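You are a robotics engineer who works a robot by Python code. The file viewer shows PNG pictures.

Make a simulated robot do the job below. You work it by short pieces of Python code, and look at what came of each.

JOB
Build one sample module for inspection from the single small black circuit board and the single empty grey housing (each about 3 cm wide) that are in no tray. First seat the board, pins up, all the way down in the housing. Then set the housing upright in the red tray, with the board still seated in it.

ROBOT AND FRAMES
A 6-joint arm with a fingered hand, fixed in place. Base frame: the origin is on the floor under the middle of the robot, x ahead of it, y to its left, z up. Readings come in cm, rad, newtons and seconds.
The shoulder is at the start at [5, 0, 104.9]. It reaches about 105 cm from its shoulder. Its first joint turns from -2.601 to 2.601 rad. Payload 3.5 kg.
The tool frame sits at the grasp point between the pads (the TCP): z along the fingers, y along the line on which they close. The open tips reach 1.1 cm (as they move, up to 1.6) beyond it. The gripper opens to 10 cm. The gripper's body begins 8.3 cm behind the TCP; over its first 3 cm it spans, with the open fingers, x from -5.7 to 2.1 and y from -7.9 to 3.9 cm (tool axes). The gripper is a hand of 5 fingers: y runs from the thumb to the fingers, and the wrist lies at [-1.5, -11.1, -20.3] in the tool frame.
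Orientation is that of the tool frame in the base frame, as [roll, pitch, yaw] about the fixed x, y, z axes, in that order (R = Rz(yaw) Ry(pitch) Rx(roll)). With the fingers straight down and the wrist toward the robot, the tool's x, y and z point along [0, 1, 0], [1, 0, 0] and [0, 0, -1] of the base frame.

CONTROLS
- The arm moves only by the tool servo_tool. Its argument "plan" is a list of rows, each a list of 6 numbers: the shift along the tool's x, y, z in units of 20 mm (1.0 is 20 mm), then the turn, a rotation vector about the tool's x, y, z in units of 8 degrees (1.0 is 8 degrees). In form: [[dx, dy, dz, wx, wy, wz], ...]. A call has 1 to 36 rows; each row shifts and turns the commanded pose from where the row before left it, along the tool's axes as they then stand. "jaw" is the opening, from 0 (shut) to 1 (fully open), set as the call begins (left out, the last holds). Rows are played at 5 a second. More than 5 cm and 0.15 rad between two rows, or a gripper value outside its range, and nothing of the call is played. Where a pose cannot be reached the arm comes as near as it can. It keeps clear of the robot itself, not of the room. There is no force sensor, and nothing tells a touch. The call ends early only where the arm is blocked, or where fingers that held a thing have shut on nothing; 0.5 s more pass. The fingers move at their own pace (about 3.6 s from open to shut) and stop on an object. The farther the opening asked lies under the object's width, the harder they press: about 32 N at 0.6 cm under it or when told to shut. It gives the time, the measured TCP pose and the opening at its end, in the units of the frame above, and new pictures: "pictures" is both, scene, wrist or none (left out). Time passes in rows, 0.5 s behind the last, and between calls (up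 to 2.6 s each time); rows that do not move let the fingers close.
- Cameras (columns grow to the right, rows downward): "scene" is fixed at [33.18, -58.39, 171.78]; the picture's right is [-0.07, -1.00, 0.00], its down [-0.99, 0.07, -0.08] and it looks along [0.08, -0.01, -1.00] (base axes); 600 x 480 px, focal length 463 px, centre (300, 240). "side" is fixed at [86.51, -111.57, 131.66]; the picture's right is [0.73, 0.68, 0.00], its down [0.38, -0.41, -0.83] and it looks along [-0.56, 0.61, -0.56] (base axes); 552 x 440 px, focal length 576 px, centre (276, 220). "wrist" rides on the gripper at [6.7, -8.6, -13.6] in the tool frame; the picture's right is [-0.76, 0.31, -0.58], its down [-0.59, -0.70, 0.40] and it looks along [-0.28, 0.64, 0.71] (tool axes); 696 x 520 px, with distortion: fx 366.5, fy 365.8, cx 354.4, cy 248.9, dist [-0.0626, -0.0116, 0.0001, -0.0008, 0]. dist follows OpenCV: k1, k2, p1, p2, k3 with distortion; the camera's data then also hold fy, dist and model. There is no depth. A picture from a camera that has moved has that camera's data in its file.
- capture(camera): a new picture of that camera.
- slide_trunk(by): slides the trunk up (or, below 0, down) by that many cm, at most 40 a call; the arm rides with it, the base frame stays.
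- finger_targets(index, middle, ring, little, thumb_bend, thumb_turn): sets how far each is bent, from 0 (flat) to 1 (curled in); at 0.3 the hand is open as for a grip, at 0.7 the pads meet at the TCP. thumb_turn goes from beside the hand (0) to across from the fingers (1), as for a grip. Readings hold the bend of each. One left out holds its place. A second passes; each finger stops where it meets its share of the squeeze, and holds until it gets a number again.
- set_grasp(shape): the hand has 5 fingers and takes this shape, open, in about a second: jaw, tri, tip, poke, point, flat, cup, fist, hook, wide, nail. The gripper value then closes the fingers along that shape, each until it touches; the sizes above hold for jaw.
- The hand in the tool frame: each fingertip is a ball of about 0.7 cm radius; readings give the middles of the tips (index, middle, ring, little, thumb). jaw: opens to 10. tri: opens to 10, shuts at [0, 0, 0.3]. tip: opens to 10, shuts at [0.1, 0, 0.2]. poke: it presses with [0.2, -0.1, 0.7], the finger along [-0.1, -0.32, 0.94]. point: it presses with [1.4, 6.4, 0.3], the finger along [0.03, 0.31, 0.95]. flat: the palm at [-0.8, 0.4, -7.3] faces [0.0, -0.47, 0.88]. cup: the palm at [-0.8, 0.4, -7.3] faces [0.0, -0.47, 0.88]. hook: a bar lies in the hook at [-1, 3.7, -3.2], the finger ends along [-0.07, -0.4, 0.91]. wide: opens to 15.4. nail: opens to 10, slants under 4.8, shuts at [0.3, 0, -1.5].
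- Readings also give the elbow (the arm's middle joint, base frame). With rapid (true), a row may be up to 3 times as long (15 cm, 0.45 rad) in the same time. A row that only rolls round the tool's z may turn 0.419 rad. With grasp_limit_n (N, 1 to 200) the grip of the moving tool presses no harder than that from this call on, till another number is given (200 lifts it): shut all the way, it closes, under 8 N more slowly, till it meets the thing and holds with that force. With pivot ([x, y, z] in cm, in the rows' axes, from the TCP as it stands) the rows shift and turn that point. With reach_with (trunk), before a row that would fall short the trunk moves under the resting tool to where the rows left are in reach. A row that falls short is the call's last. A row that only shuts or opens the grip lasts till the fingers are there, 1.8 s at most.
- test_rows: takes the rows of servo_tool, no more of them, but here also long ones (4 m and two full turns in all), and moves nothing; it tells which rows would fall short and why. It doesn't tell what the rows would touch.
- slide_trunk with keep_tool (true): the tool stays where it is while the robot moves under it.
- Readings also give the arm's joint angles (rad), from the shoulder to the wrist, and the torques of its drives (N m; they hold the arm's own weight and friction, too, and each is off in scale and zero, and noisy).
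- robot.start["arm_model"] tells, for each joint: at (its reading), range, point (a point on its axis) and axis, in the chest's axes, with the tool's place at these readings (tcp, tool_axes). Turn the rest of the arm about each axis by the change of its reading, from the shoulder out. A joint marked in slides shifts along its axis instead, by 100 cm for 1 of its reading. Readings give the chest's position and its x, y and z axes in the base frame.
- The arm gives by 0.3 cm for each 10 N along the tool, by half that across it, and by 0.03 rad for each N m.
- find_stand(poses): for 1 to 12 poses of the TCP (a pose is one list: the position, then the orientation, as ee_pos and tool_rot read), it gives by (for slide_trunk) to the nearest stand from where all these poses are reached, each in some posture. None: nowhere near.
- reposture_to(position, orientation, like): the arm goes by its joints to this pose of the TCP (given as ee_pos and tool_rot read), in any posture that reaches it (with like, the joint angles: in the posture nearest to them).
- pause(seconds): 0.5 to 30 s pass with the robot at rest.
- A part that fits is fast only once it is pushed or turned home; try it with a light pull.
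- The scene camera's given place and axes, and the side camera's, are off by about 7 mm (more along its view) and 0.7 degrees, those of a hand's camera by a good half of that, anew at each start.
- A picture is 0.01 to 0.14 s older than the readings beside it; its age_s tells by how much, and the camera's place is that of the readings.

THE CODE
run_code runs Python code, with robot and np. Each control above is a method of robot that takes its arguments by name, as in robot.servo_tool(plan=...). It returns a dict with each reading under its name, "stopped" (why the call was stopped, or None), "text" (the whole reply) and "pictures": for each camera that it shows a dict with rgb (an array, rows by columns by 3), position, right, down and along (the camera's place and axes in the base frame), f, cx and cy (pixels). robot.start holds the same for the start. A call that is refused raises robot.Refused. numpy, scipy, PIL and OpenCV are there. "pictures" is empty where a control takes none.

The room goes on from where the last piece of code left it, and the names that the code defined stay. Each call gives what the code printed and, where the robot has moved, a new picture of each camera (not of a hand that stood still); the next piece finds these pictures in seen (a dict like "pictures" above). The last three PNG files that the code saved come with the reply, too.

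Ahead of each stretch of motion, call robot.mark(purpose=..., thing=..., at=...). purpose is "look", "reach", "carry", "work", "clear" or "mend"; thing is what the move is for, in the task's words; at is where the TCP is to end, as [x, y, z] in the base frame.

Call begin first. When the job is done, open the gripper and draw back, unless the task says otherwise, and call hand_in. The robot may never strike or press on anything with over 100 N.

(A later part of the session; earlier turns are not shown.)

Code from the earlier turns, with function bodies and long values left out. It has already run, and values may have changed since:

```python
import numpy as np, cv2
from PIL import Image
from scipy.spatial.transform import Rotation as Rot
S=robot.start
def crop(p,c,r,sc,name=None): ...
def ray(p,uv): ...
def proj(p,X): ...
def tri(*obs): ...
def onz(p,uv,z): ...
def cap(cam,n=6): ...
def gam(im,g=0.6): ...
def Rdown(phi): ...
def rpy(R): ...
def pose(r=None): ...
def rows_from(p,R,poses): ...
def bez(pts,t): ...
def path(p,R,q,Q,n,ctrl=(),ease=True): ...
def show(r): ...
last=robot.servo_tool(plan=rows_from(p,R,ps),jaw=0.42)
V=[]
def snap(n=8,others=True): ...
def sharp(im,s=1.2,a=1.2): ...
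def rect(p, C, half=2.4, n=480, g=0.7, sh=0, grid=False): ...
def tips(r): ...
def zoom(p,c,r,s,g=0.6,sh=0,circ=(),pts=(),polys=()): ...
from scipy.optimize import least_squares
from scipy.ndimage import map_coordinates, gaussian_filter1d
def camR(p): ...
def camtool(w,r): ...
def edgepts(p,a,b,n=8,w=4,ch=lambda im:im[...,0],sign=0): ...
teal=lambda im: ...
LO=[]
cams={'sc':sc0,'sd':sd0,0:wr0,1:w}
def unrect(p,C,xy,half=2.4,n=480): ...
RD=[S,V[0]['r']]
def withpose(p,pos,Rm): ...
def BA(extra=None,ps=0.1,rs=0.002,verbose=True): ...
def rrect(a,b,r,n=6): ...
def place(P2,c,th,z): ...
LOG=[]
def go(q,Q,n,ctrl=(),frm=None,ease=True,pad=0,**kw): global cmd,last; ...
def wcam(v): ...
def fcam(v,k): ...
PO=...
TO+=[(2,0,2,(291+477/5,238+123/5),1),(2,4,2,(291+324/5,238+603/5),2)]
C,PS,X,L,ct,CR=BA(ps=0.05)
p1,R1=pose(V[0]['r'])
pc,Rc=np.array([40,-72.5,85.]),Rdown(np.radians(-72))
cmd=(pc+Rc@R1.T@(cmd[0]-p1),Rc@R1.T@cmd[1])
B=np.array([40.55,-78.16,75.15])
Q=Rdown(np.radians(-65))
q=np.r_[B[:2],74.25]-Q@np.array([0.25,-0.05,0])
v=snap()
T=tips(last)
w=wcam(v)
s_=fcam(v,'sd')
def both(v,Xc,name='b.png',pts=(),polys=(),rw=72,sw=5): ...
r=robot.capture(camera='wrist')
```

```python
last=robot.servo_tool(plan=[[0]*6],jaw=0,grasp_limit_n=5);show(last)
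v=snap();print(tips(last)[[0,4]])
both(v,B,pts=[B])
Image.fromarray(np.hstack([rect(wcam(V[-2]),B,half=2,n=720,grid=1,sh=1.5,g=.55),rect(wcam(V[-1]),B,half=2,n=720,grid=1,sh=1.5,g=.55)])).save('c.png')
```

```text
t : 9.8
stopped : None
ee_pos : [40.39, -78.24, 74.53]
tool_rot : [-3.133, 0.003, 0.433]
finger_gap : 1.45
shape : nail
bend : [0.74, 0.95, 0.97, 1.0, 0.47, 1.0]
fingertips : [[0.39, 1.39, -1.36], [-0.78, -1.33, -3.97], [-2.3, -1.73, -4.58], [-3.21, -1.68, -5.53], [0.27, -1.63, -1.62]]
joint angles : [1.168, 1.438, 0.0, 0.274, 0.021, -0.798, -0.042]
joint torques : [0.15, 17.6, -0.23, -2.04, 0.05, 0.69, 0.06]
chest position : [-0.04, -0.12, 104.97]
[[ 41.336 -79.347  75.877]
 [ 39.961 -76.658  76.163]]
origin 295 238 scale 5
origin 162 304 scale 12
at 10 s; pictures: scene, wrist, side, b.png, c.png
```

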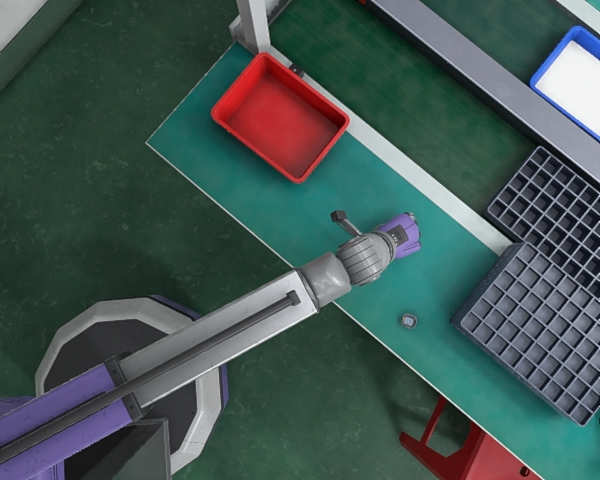

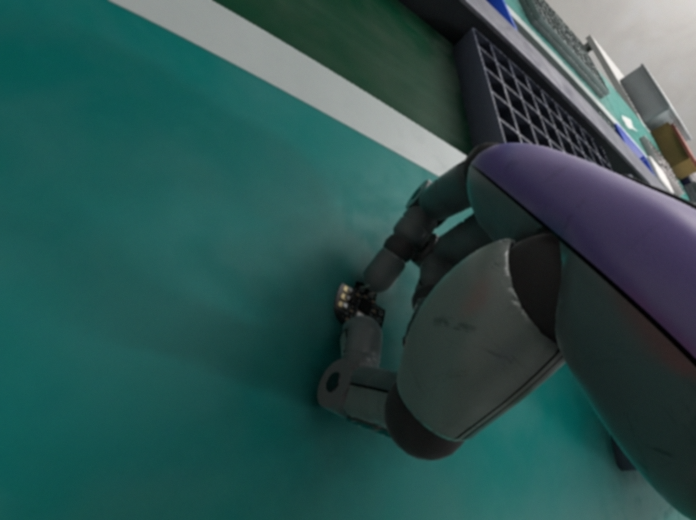

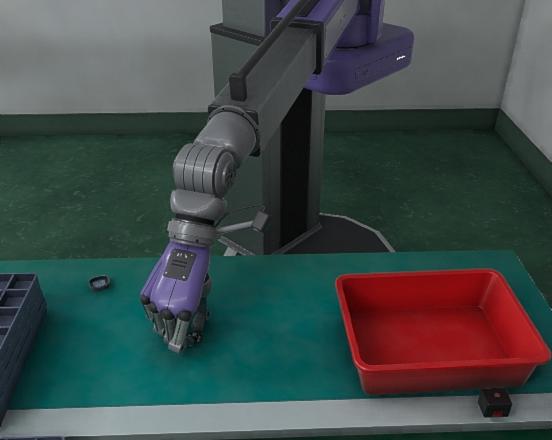

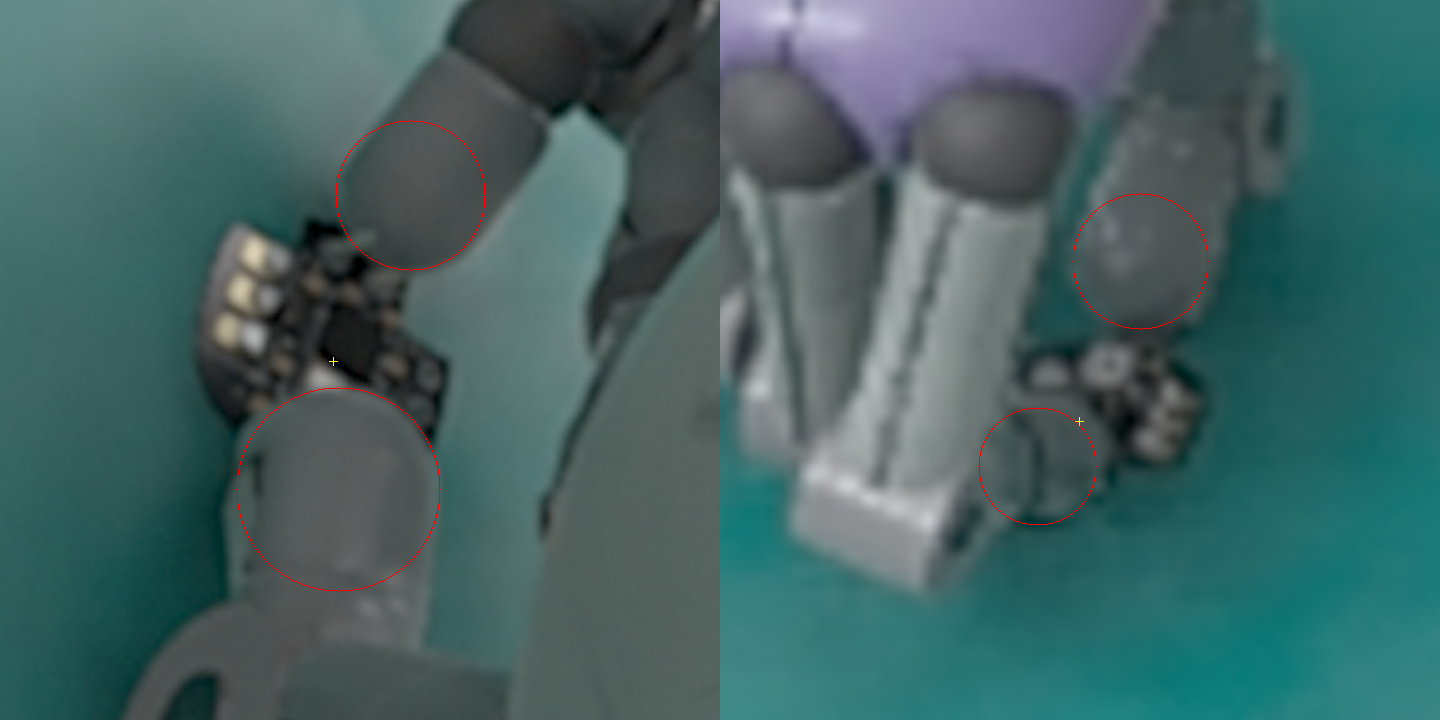

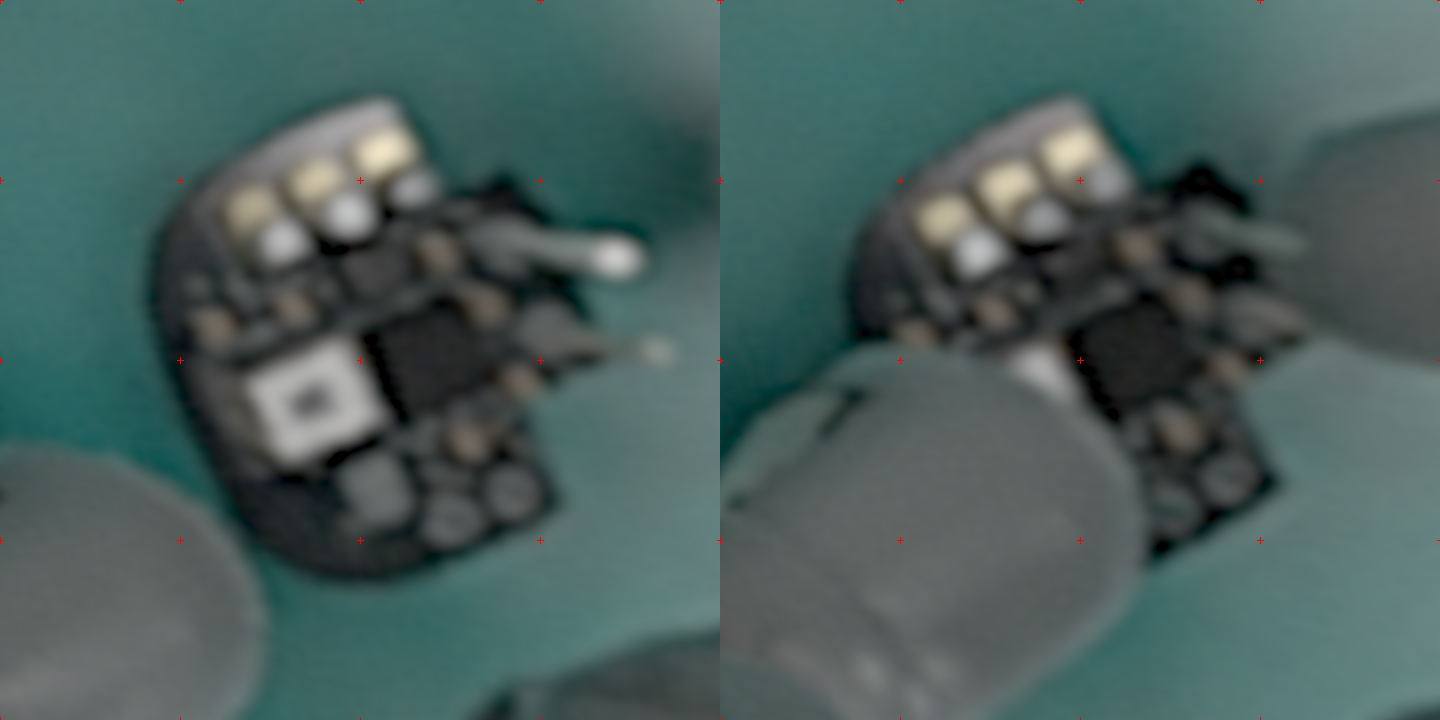

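```python
print(robot.capture(camera='wrist').keys())
robot.mark(purpose="carry",thing="small black circuit board",at=[21.5,-80.6,75.5])
go(cmd[0]+[0,0,3.2],cmd[1],4,frm=cmd,ease=False)
v=snap();print(tips(last)[[0,4]])
p0,R0=pose(V[-2]['r']);p1,R1=pose()
Bt=R0.T@(B-p0);B1=p1+R1@Bt;print(Bt,B1)
both(v,B1,pts=[B1])
Image.fromarray(np.hstack([rect(wcam(V[-2]),B,half=2,n=720,grid=1,sh=1.5,g=.55),rect(wcam(V[-1]),B1,half=2,n=720,grid=1,sh=1.5,g=.55)])).save('c.png')
```

```text
dict_keys(['stopped', 'text', 'taken', 'pictures'])
t : 10.7
stopped : stopped in row 4: the held thing left the tool; the commanded pose is now the measured one
ee_pos : [40.39, -78.25, 76.66]
tool_rot : [-3.133, 0.003, 0.433]
finger_gap : 0.12
shape : nail
bend : [0.78, 0.92, 0.94, 0.96, 0.48, 1.0]
fingertips : [[0.44, 0.61, -1.62], [-0.94, -1.25, -3.3], [-2.39, -1.7, -4.08], [-3.29, -1.65, -4.9], [0.16, -1.05, -1.52]]
joint angles : [1.166, 1.468, 0.0, 0.272, 0.021, -0.827, -0.04]
joint torques : [-0.36, 19.46, 0.17, -2.13, 0.09, 0.76, 0.07]
chest position : [-0.02, -0.16, 104.96]
meas-cmd [ 0.045  0.061 -0.79 ] [ 0.007  0.006 -0.003]
[[ 41.056 -78.63   78.273]
 [ 40.104 -77.24   78.188]]
[ 0.177 -0.011 -0.62 ] [ 40.55 -78.17  77.28]
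origin 295 238 scale 5
origin 161 293 scale 12
at 11 s; pictures: scene, wrist, side, b.png, c.png
```

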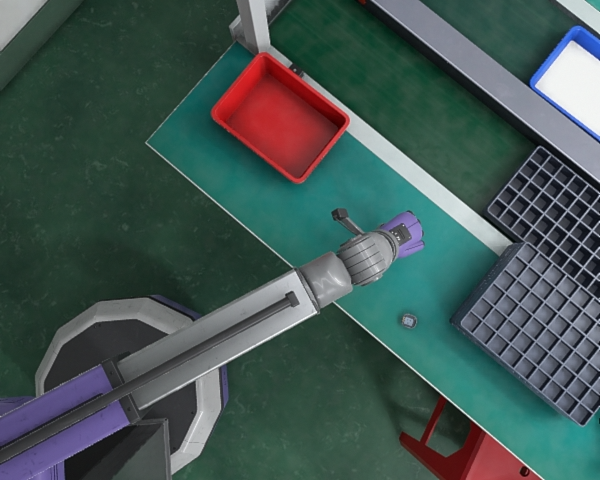

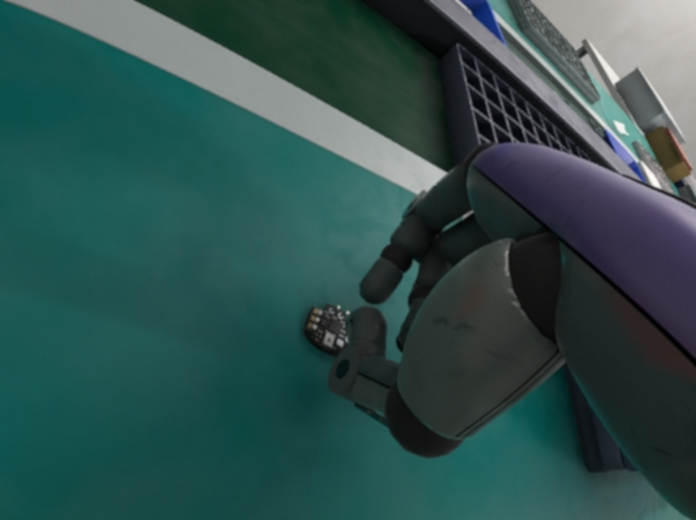

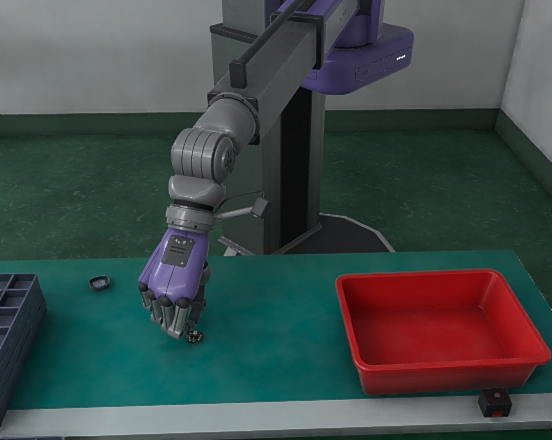

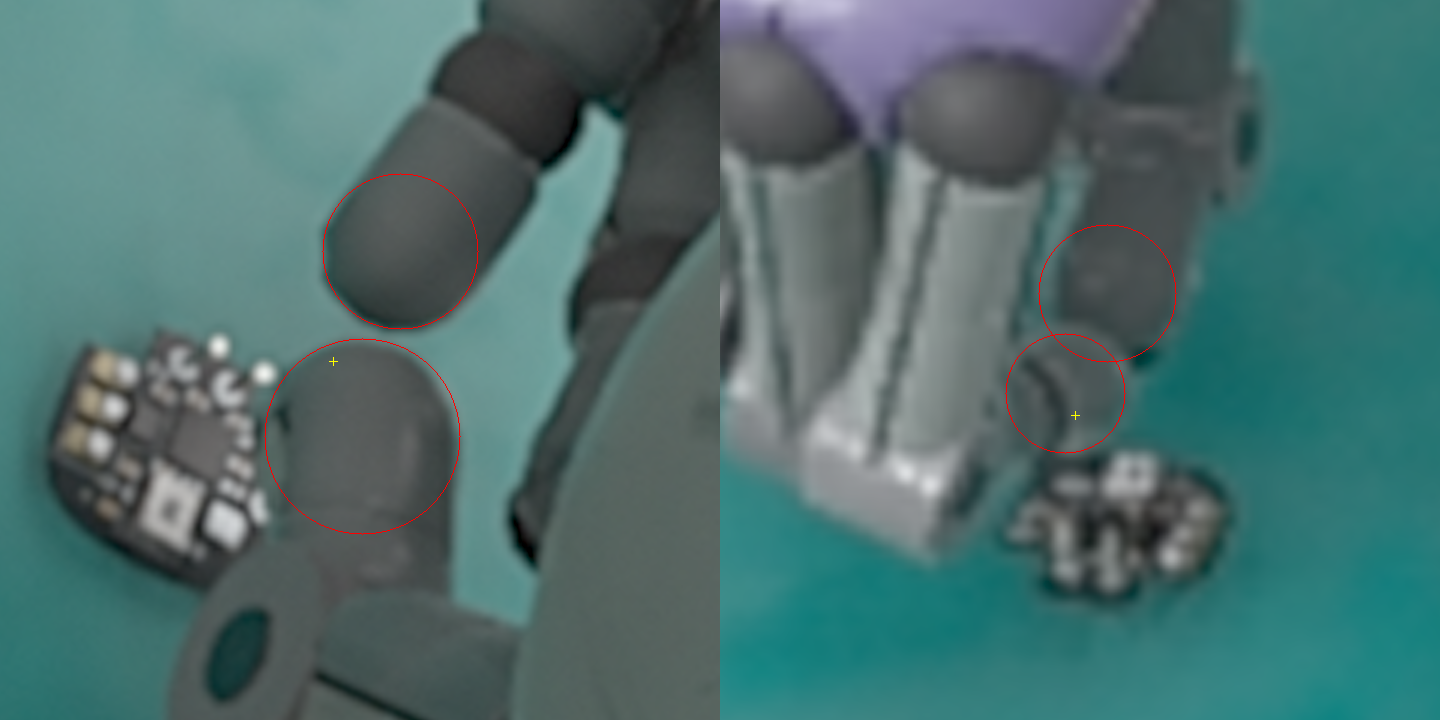

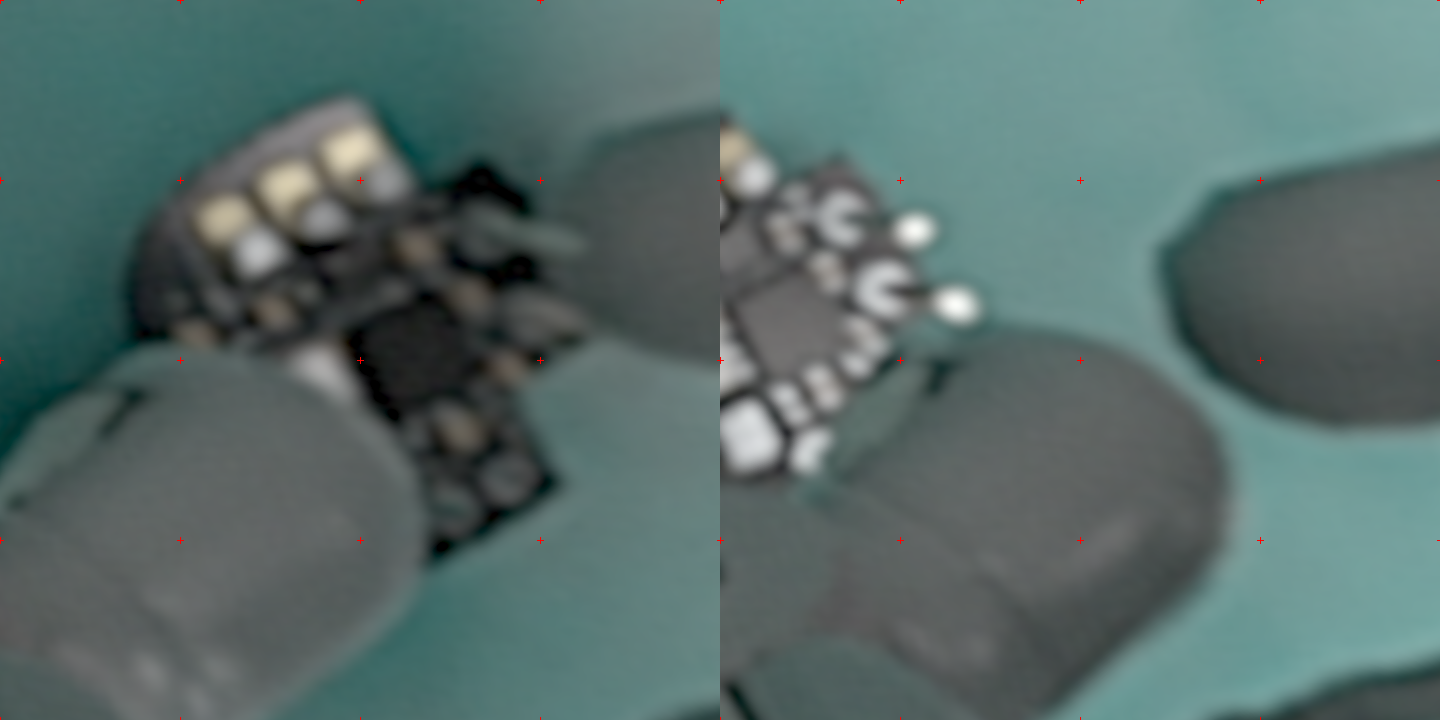

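```python
cmd=pose()
def tcam(v): return withpose(v['w'],ct,CR)
def onx(p,uv,x):
    o,d=ray(p,uv);return o+d*(x-o[0])/d[0]
t=tcam(V[2])
print('index tip',onx(t,(386,263),.23),'dip',onx(t,(408,233),.2),'pip',onx(t,(432,195),.1))
print('thumb ip',onx(t,(326,410),1.1))
Image.fromarray(np.hstack([zoom(V[k]['w'],(385,320),150,3,g=.45,sh=1)[:,210:690] for k in (2,3,4)])).save('a.png')
Image.fromarray(np.hstack([zoom(V[k]['sd'],(185,325),40,6,g=.55) for k in (2,3,4)])).save('b.png')
Image.fromarray(np.hstack([rect(wcam(V[-1]),B,half=2,n=720,grid=1,sh=1.5,g=.55),rect(fcam(V[-1],'sd'),B,half=2,n=720,grid=1,g=.55)])).save('c.png')
print(onz(C['sc'],(450,321),75),onz(C['sc'],(460,323),82.2))
```

```text
index tip [ 0.23   2.349 -1.407] dip [ 0.2    3.748 -2.425] pip [ 0.1    5.969 -3.356]
thumb ip [ 1.1   -5.025 -2.485]
origin 235 170 scale 3
origin 235 170 scale 3
origin 235 170 scale 3
origin 145 285 scale 6
origin 145 285 scale 6
origin 145 285 scale 6
[ 20.776 -88.853  75.   ] [ 21.151 -88.473  82.2  ]
at 11 s; pictures: a.png, b.png, c.png
```

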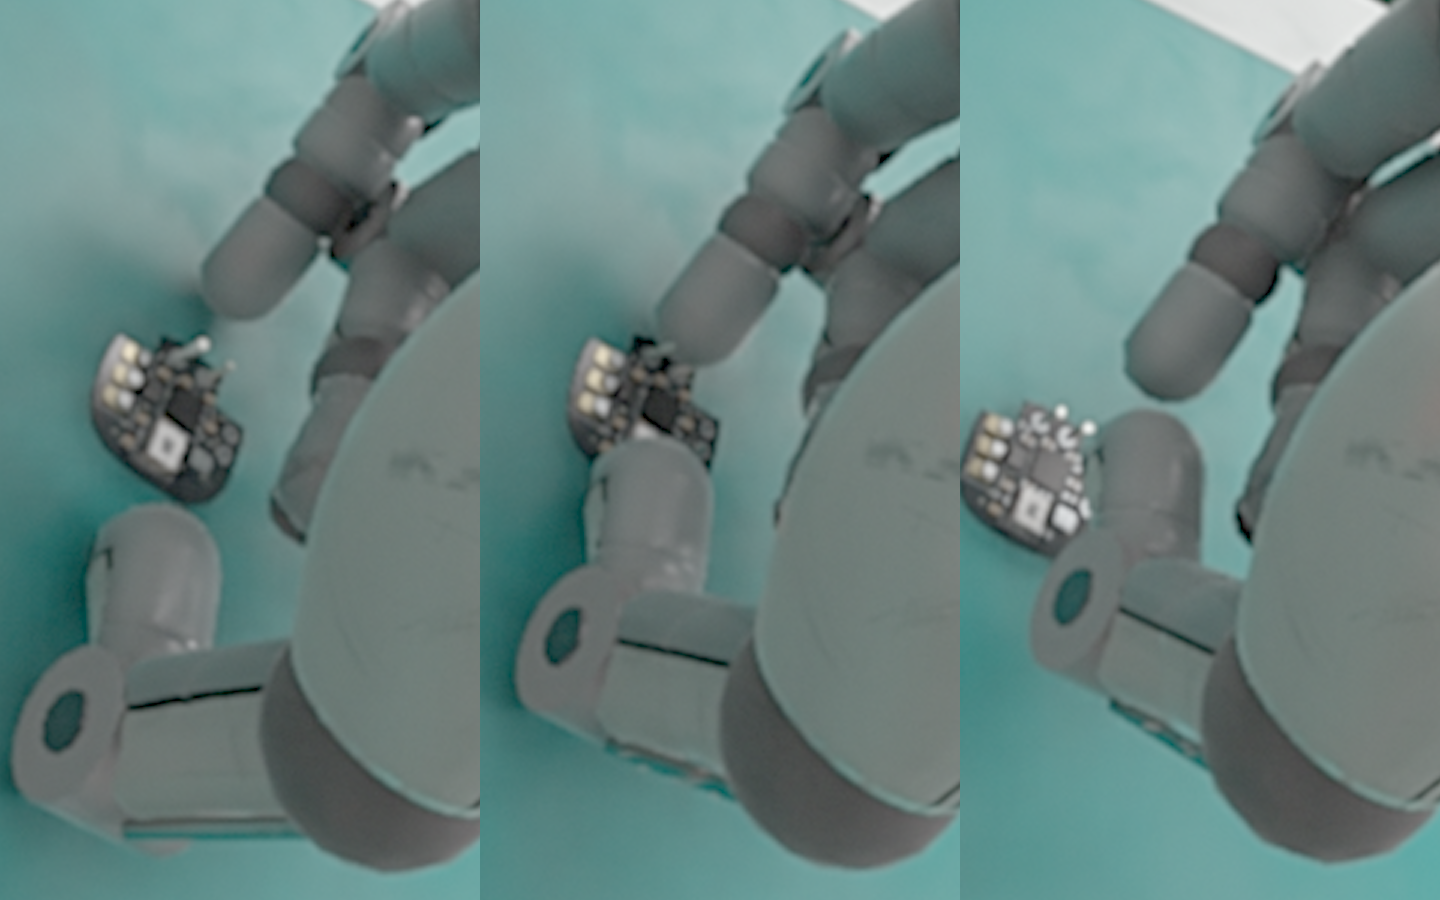

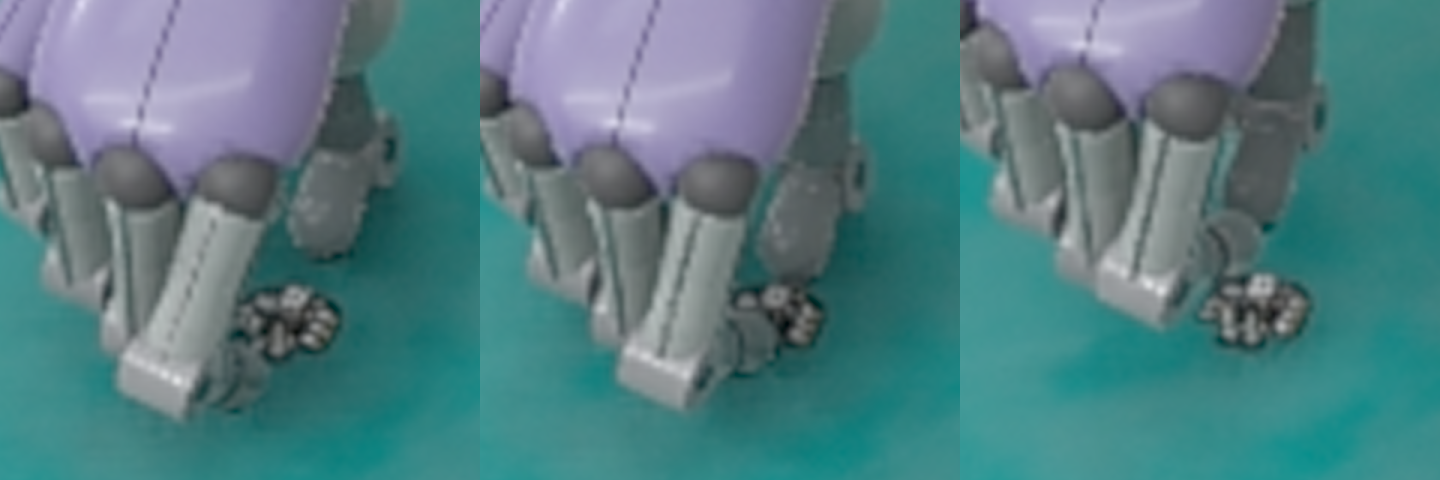

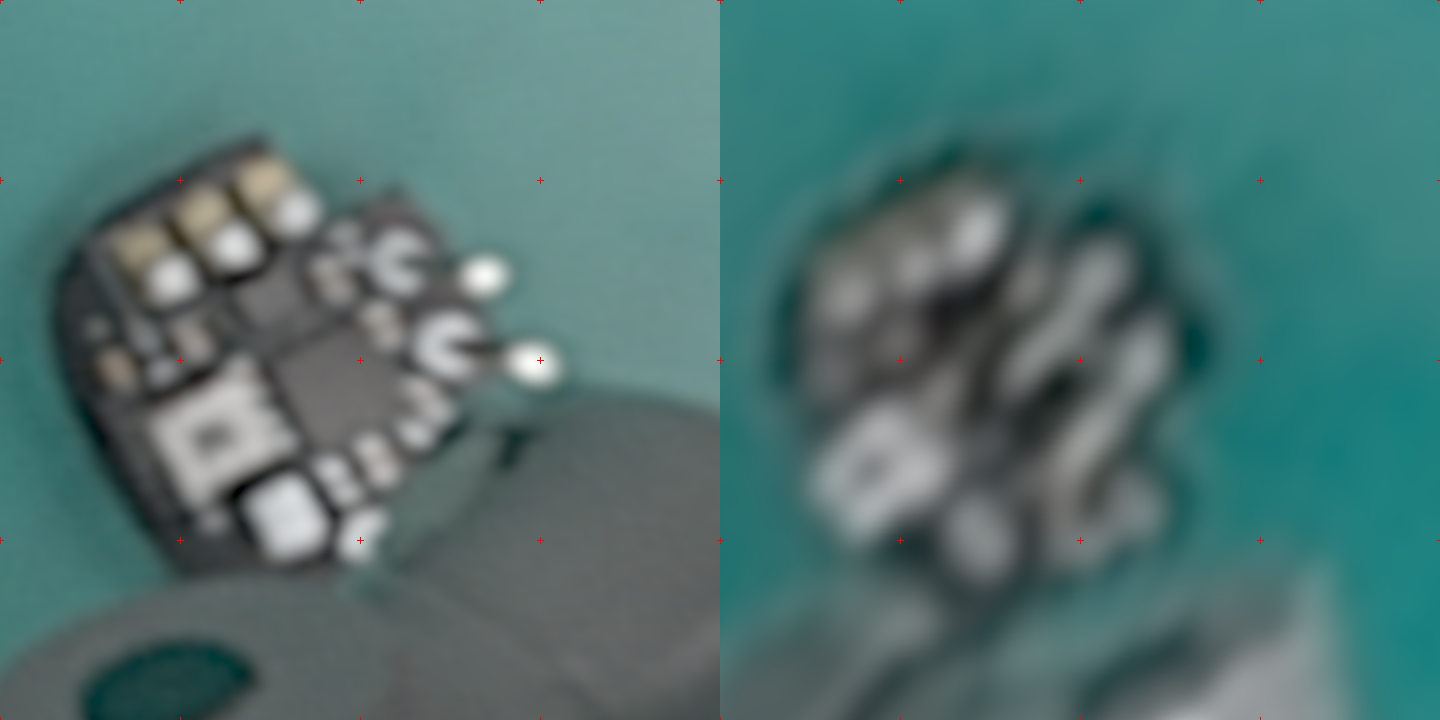

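```python
B=np.array([40.42,-77.70,75.15])
def Rt(phi,th=0,ps=0): # th>0: thumb side lower
    return Rdown(np.radians(phi))@Rot.from_rotvec([-np.radians(th),0,0]).as_matrix()@Rot.from_rotvec([0,np.radians(ps),0]).as_matrix()
Q=Rt(-63,5);print(Q@[0,-1,0])
nt=np.array([0.33,-0.1,-0.5])
q=np.r_[B[:2],75.0-0.12]-Q@nt
robot.mark(purpose="mend",thing="small black circuit board",at=q.tolist())
p,R=cmd
ps=path(p,R,q+[0,0,1.7],Q,4)+path(q+[0,0,1.7],Q,q,Q,4)
last=robot.servo_tool(plan=rows_from(p,R,ps),jaw=0.27);cmd=ps[-1];show(last);print(pose()[0]-cmd[0])
v=snap();print(tips(last)[[0,4]])
both(v,B,pts=[B])
Image.fromarray(np.hstack([rect(wcam(V[-1]),B,half=2,n=720,grid=1,sh=1.5,g=.55),rect(fcam(V[-1],'sd'),B,half=2,n=720,grid=1,g=.55)])).save('c.png')
```

```text
[-0.452  0.888 -0.087]
t : 12.7
stopped : None
ee_pos : [40.07, -78.06, 74.55]
tool_rot : [3.052, -0.002, 0.474]
finger_gap : 2.78
shape : nail
bend : [0.71, 0.91, 0.93, 0.96, 0.48, 1.0]
fingertips : [[0.2, 2.12, -1.44], [-0.88, -1.17, -3.17], [-2.38, -1.74, -4.0], [-3.29, -1.65, -4.9], [0.18, -2.12, -1.5]]
joint angles : [1.176, 1.421, 0.0, 0.255, 0.084, -0.688, -0.122]
joint torques : [-0.62, 18.43, 0.35, -3.69, 0.12, 0.98, 0.07]
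chest position : [-0.02, -0.16, 104.96]
[-0.121 -0.083  0.159]
[[ 41.15  -79.734  76.174]
 [ 39.203 -75.981  75.855]]
origin 289 236 scale 5
origin 164 302 scale 12
at 13 s; pictures: scene, wrist, side, b.png, c.png
```

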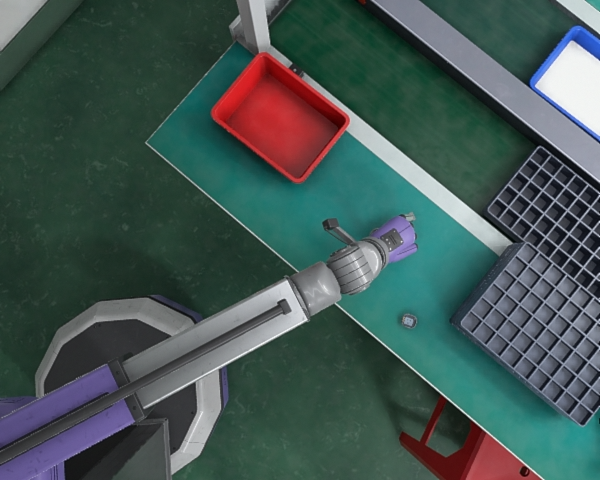

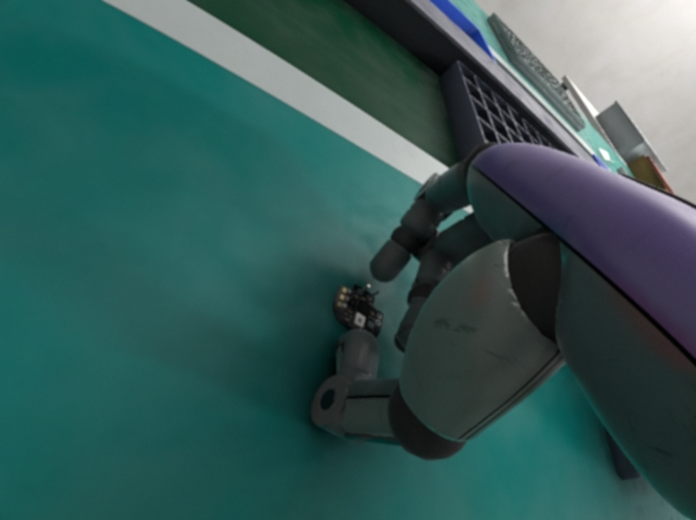

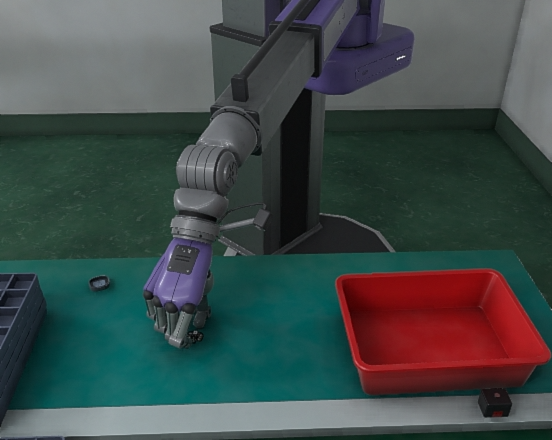

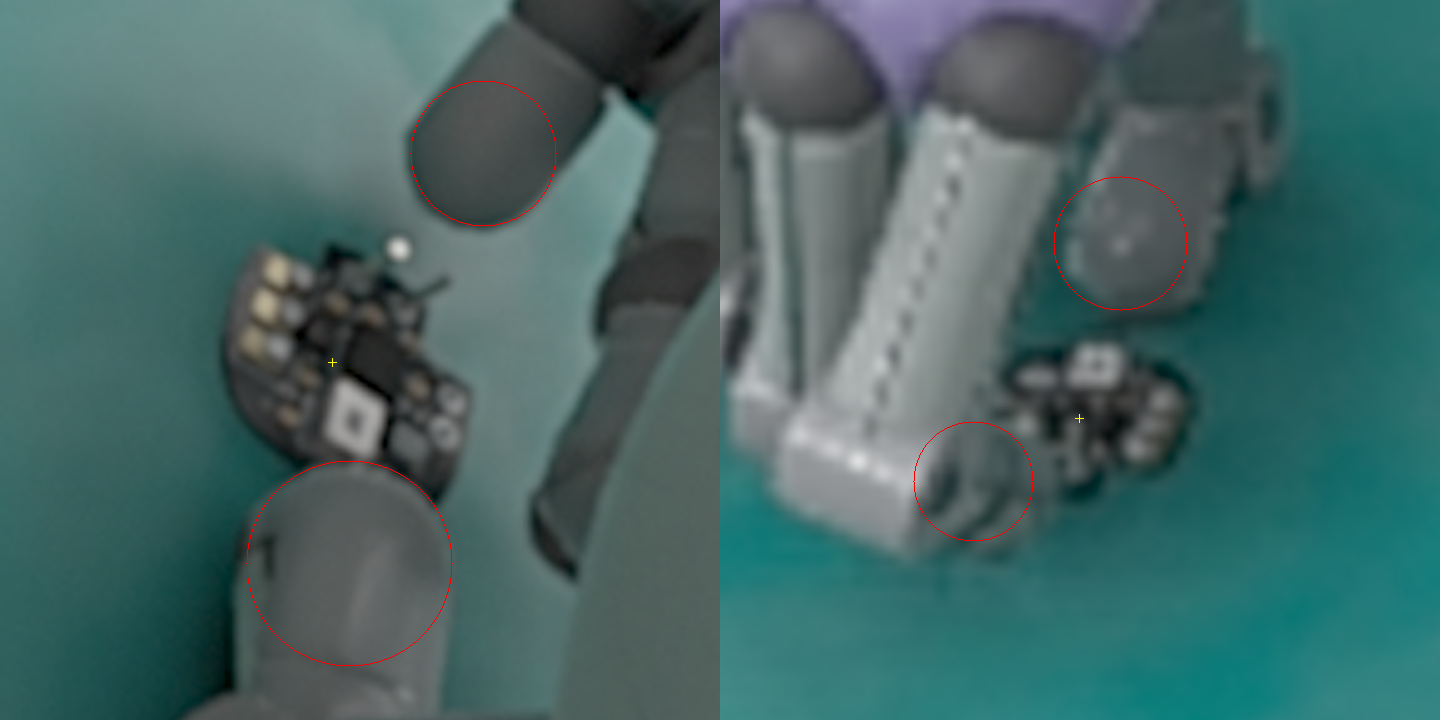

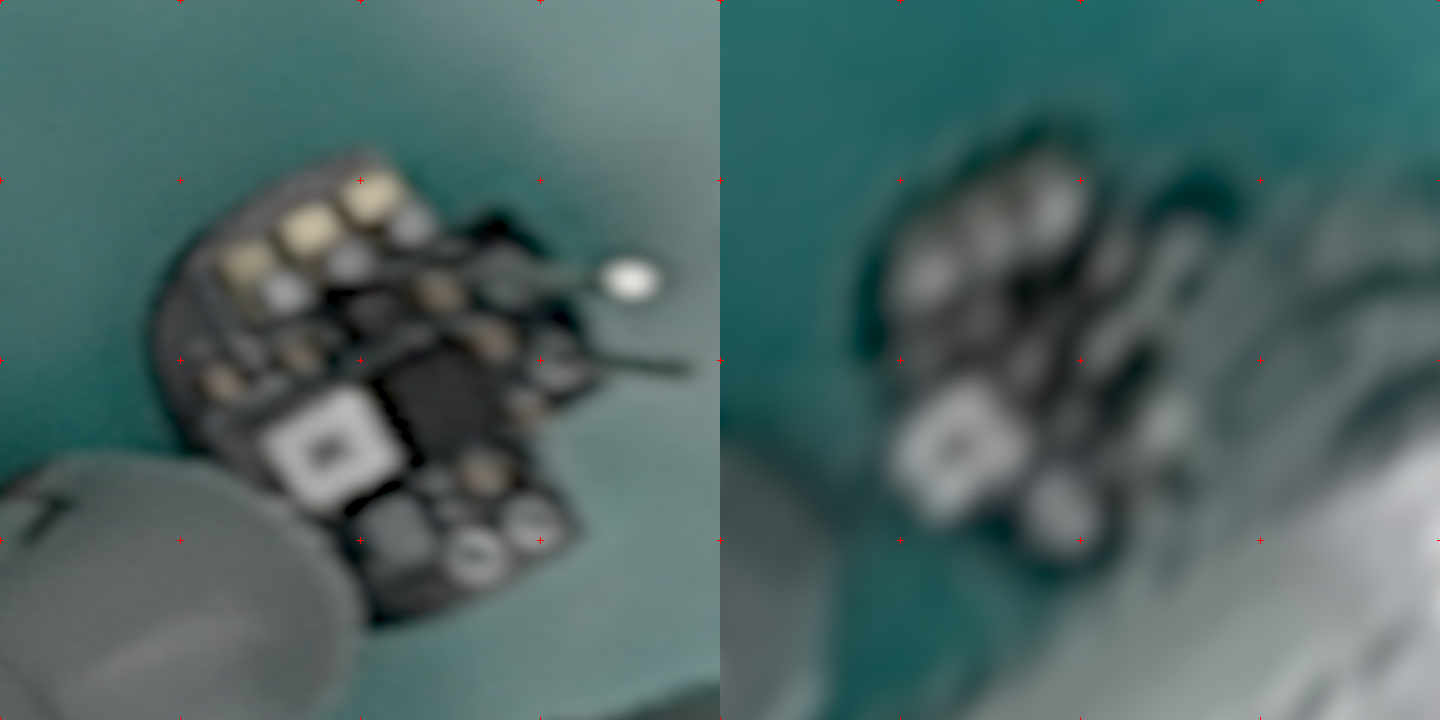

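```python
v=V[1]
Image.fromarray(np.hstack([zoom(v['sd'],(180,265),40,9,g=.7),zoom(v['sc'],(398,236),30,12,g=.7)])).save('a.png')
AM=S['arm_model']
def fk(qs):
    p=np.array(AM['tcp'],float);R=np.array(AM['tool_axes']).T
    for i in reversed(range(7)):
        d=qs[i]-AM['at'][i];a=np.array(AM['axis'][i],float)
        if not a.any():continue
        if AM['slides'][i]:p=p+100*d*a
        else:
            M=Rot.from_rotvec(a/np.linalg.norm(a)*d).as_matrix();o=np.array(AM['point'][i]);p=o+M@(p-o);R=M@R
    return p+[0,0,104.87],R
for v in V:
    p,R=fk(v['r']['joint angles']);print(p,p-pose(v['r'])[0],Rot.from_matrix(R@pose(v['r'])[1].T).as_rotvec())
```

```text
origin 140 225 scale 9
origin 368 206 scale 12
[ 40.222 -72.668  85.509] [0.012 0.072 0.189] [ 0.    -0.    -0.001]
[ 40.228 -77.779  75.993] [-0.052  0.161  0.303] [-0.003 -0.002 -0.   ]
[ 40.183 -78.136  74.576] [-0.217  0.144  0.066] [-0.    -0.    -0.001]
[ 40.183 -78.136  74.576] [-0.207  0.104  0.046] [-0.003 -0.001  0.001]
[ 40.387 -78.141  76.856] [-0.003  0.109  0.196] [-0.004 -0.002  0.002]
[ 40.167 -77.872  74.749] [0.097 0.188 0.199] [-0.001 -0.    -0.001]
at 13 s; pictures: a.png
```

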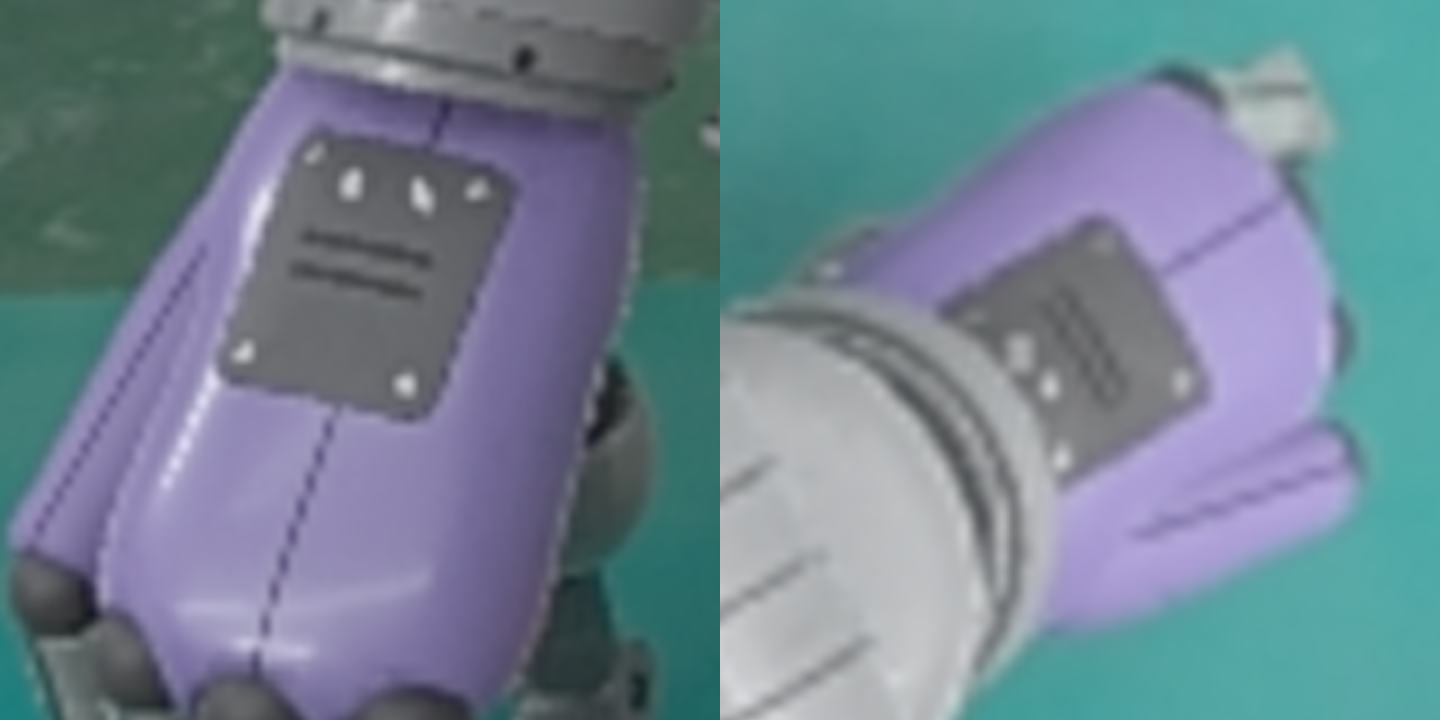

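```python
v=V[1];p,R=PS[2]
scr=[((245,350),(1182,382)),((405,384),(1102,243)),((316,152),(1062,460)),((477,188),(976,320))]
PL=[]
for a,b in scr:
    Xw,e=tri((C['sd'],(140+a[0]/9,225+a[1]/9)),(C['sc'],(368+(b[0]-720)/12,206+b[1]/12)));PL.append(R.T@(Xw-p));print(PL[-1],e)
PL=np.array(PL);pc_=PL.mean(0);e1=(PL[1]+PL[3]-PL[0]-PL[2])/4;e2=(PL[0]+PL[1]-PL[2]-PL[3])/4
G=np.array([pc_+a*e1+b*e2 for a in np.linspace(-1.55,1.55,36) for b in np.linspace(-.75,1.5,36)])
def samp(pic,cam,Xw,s=.7):
    key='_b%.1f'%s
    if key not in pic: pic[key]=cv2.GaussianBlur(pic['f32'],(0,0),s)
    im=pic[key];uv=proj(cam,Xw)-.5
    c=np.stack([map_coordinates(im[...,k],[uv[:,1],uv[:,0]],order=1) for k in range(3)],1)
    f=c[:,2]-c[:,1];f=(f-f.mean())/f.std()
    g=np.minimum(c[:,2],np.percentile(c[:,2],85));g=(g-g.mean())/g.std()
    return np.r_[f,g]
REF={k:samp(V[1][k],C[k],p+G@R.T) for k in ('sc','sd')}
def track(v,cams_=('sc','sd'),R=None):
    p,R_=pose(v['r']);R=R_ if R is None else R
    o=least_squares(lambda d:np.concatenate([samp(v[k],C[k],p+d+G@R.T)-REF[k] for k in cams_]+[d*1]),np.zeros(3)+1e-3,diff_step=None,jac='3-point',loss='soft_l1',f_scale=.3)
    return o.x,np.sqrt(np.mean(o.fun**2))
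for i,v in enumerate(V):
    d,e=track(v);p,R=pose(v['r']);print(i,d,round(e,2),'true',p+d,'tips z',(tips(v['r'])+d)[[0,4],2])
```

```text
[ -2.5    -0.303 -11.297] [0.0, 0.0]
[ -0.047  -0.285 -11.312] [0.01, 0.01]
[ -2.525  -2.879 -12.927] [0.02, 0.02]
[ -0.065  -2.913 -12.833] [0.03, 0.03]
0 [-0.011 -0.042 -0.015] 0.17 true [ 40.199 -72.782  85.305] tips z [86.715 86.715]
1 [ 0.018 -0.001 -0.008] 0.0 true [ 40.298 -77.941  75.682] tips z [77.063 77.26 ]
2 [-0.083 -0.016 -0.112] 0.12 true [ 40.317 -78.296  74.398] tips z [75.784 75.971]
3 [-0.092  0.004 -0.134] 0.12 true [ 40.298 -78.236  74.396] tips z [75.743 76.029]
4 [-0.062 -0.026 -0.072] 0.16 true [ 40.328 -78.276  76.588] tips z [78.202 78.117]
5 [ 0.177 -0.008 -0.083] 0.15 true [ 40.247 -78.068  74.467] tips z [76.092 75.772]
at 13 s; pictures: none, as the robot has not moved
```

```python
def true(v):
    if 'true' not in v:
        d,e=track(v);p,R=pose(v['r']);v['true']=(p+d,R);print('track',d,round(e,2),'true',p+d)
    return v['true']
def ttips(v):
    p,R=true(v);return p+np.array(v['r']['fingertips'])@R.T
def wcam(v):
    p,R=true(v);return withpose(v['w'],p+R@ct,R@CR)
def both(v,Xc,name='b.png',pts=(),polys=(),rw=72,sw=5,circ=True,g=.55):
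    T=ttips(v);w=wcam(v);s_=fcam(v,'sd');ci=[(T[0],.66),(T[4],.78)] if circ else []
    Image.fromarray(np.hstack([zoom(w,proj(w,Xc)[0]+[5,0],rw,sw,g=g,sh=1,circ=ci,pts=pts,polys=polys),zoom(s_,proj(s_,Xc)[0]+[0,-5],30,12,g=g,circ=ci,pts=pts,polys=polys)])).save(name)
def top2(v,Xc,name='c.png',half=2):
    Image.fromarray(np.hstack([rect(wcam(v),Xc,half=half,n=720,grid=1,sh=1.5,g=.55),rect(fcam(v,'sd'),Xc,half=half,n=720,grid=1,g=.55)])).save(name)
go(cmd[0]+[-0.06,0,-0.24],cmd[1],1,frm=cmd)
v=snap();print(true(v)[0]-cmd[0],ttips(v)[[0,4]])
both(v,B,pts=[B]);top2(v,B)
```

```text
t : 13.2
stopped : None
ee_pos : [40.15, -78.06, 74.45]
tool_rot : [3.052, -0.002, 0.474]
finger_gap : 2.79
shape : nail
bend : [0.71, 0.91, 0.93, 0.96, 0.47, 1.0]
fingertips : [[0.2, 2.12, -1.44], [-0.88, -1.17, -3.17], [-2.38, -1.74, -4.0], [-3.29, -1.65, -4.9], [0.3, -2.15, -1.52]]
joint angles : [1.176, 1.419, 0.0, 0.257, 0.086, -0.686, -0.122]
joint torques : [1.04, 15.0, 0.04, -2.15, -0.18, 0.66, -0.11]
chest position : [-0.03, -0.11, 104.97]
meas-cmd [ 0.019 -0.083  0.299] [-0.001 -0.003  0.003]
track [ 0.038  0.001 -0.073] 0.18 true [ 40.188 -78.059  74.377]
[ 0.057 -0.082  0.227] [[ 41.268 -79.733  76.001]
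 [ 39.413 -75.897  75.699]]
origin 293 237 scale 5
origin 164 302 scale 12
at 13 s; pictures: scene, wrist, side, b.png, c.png
```

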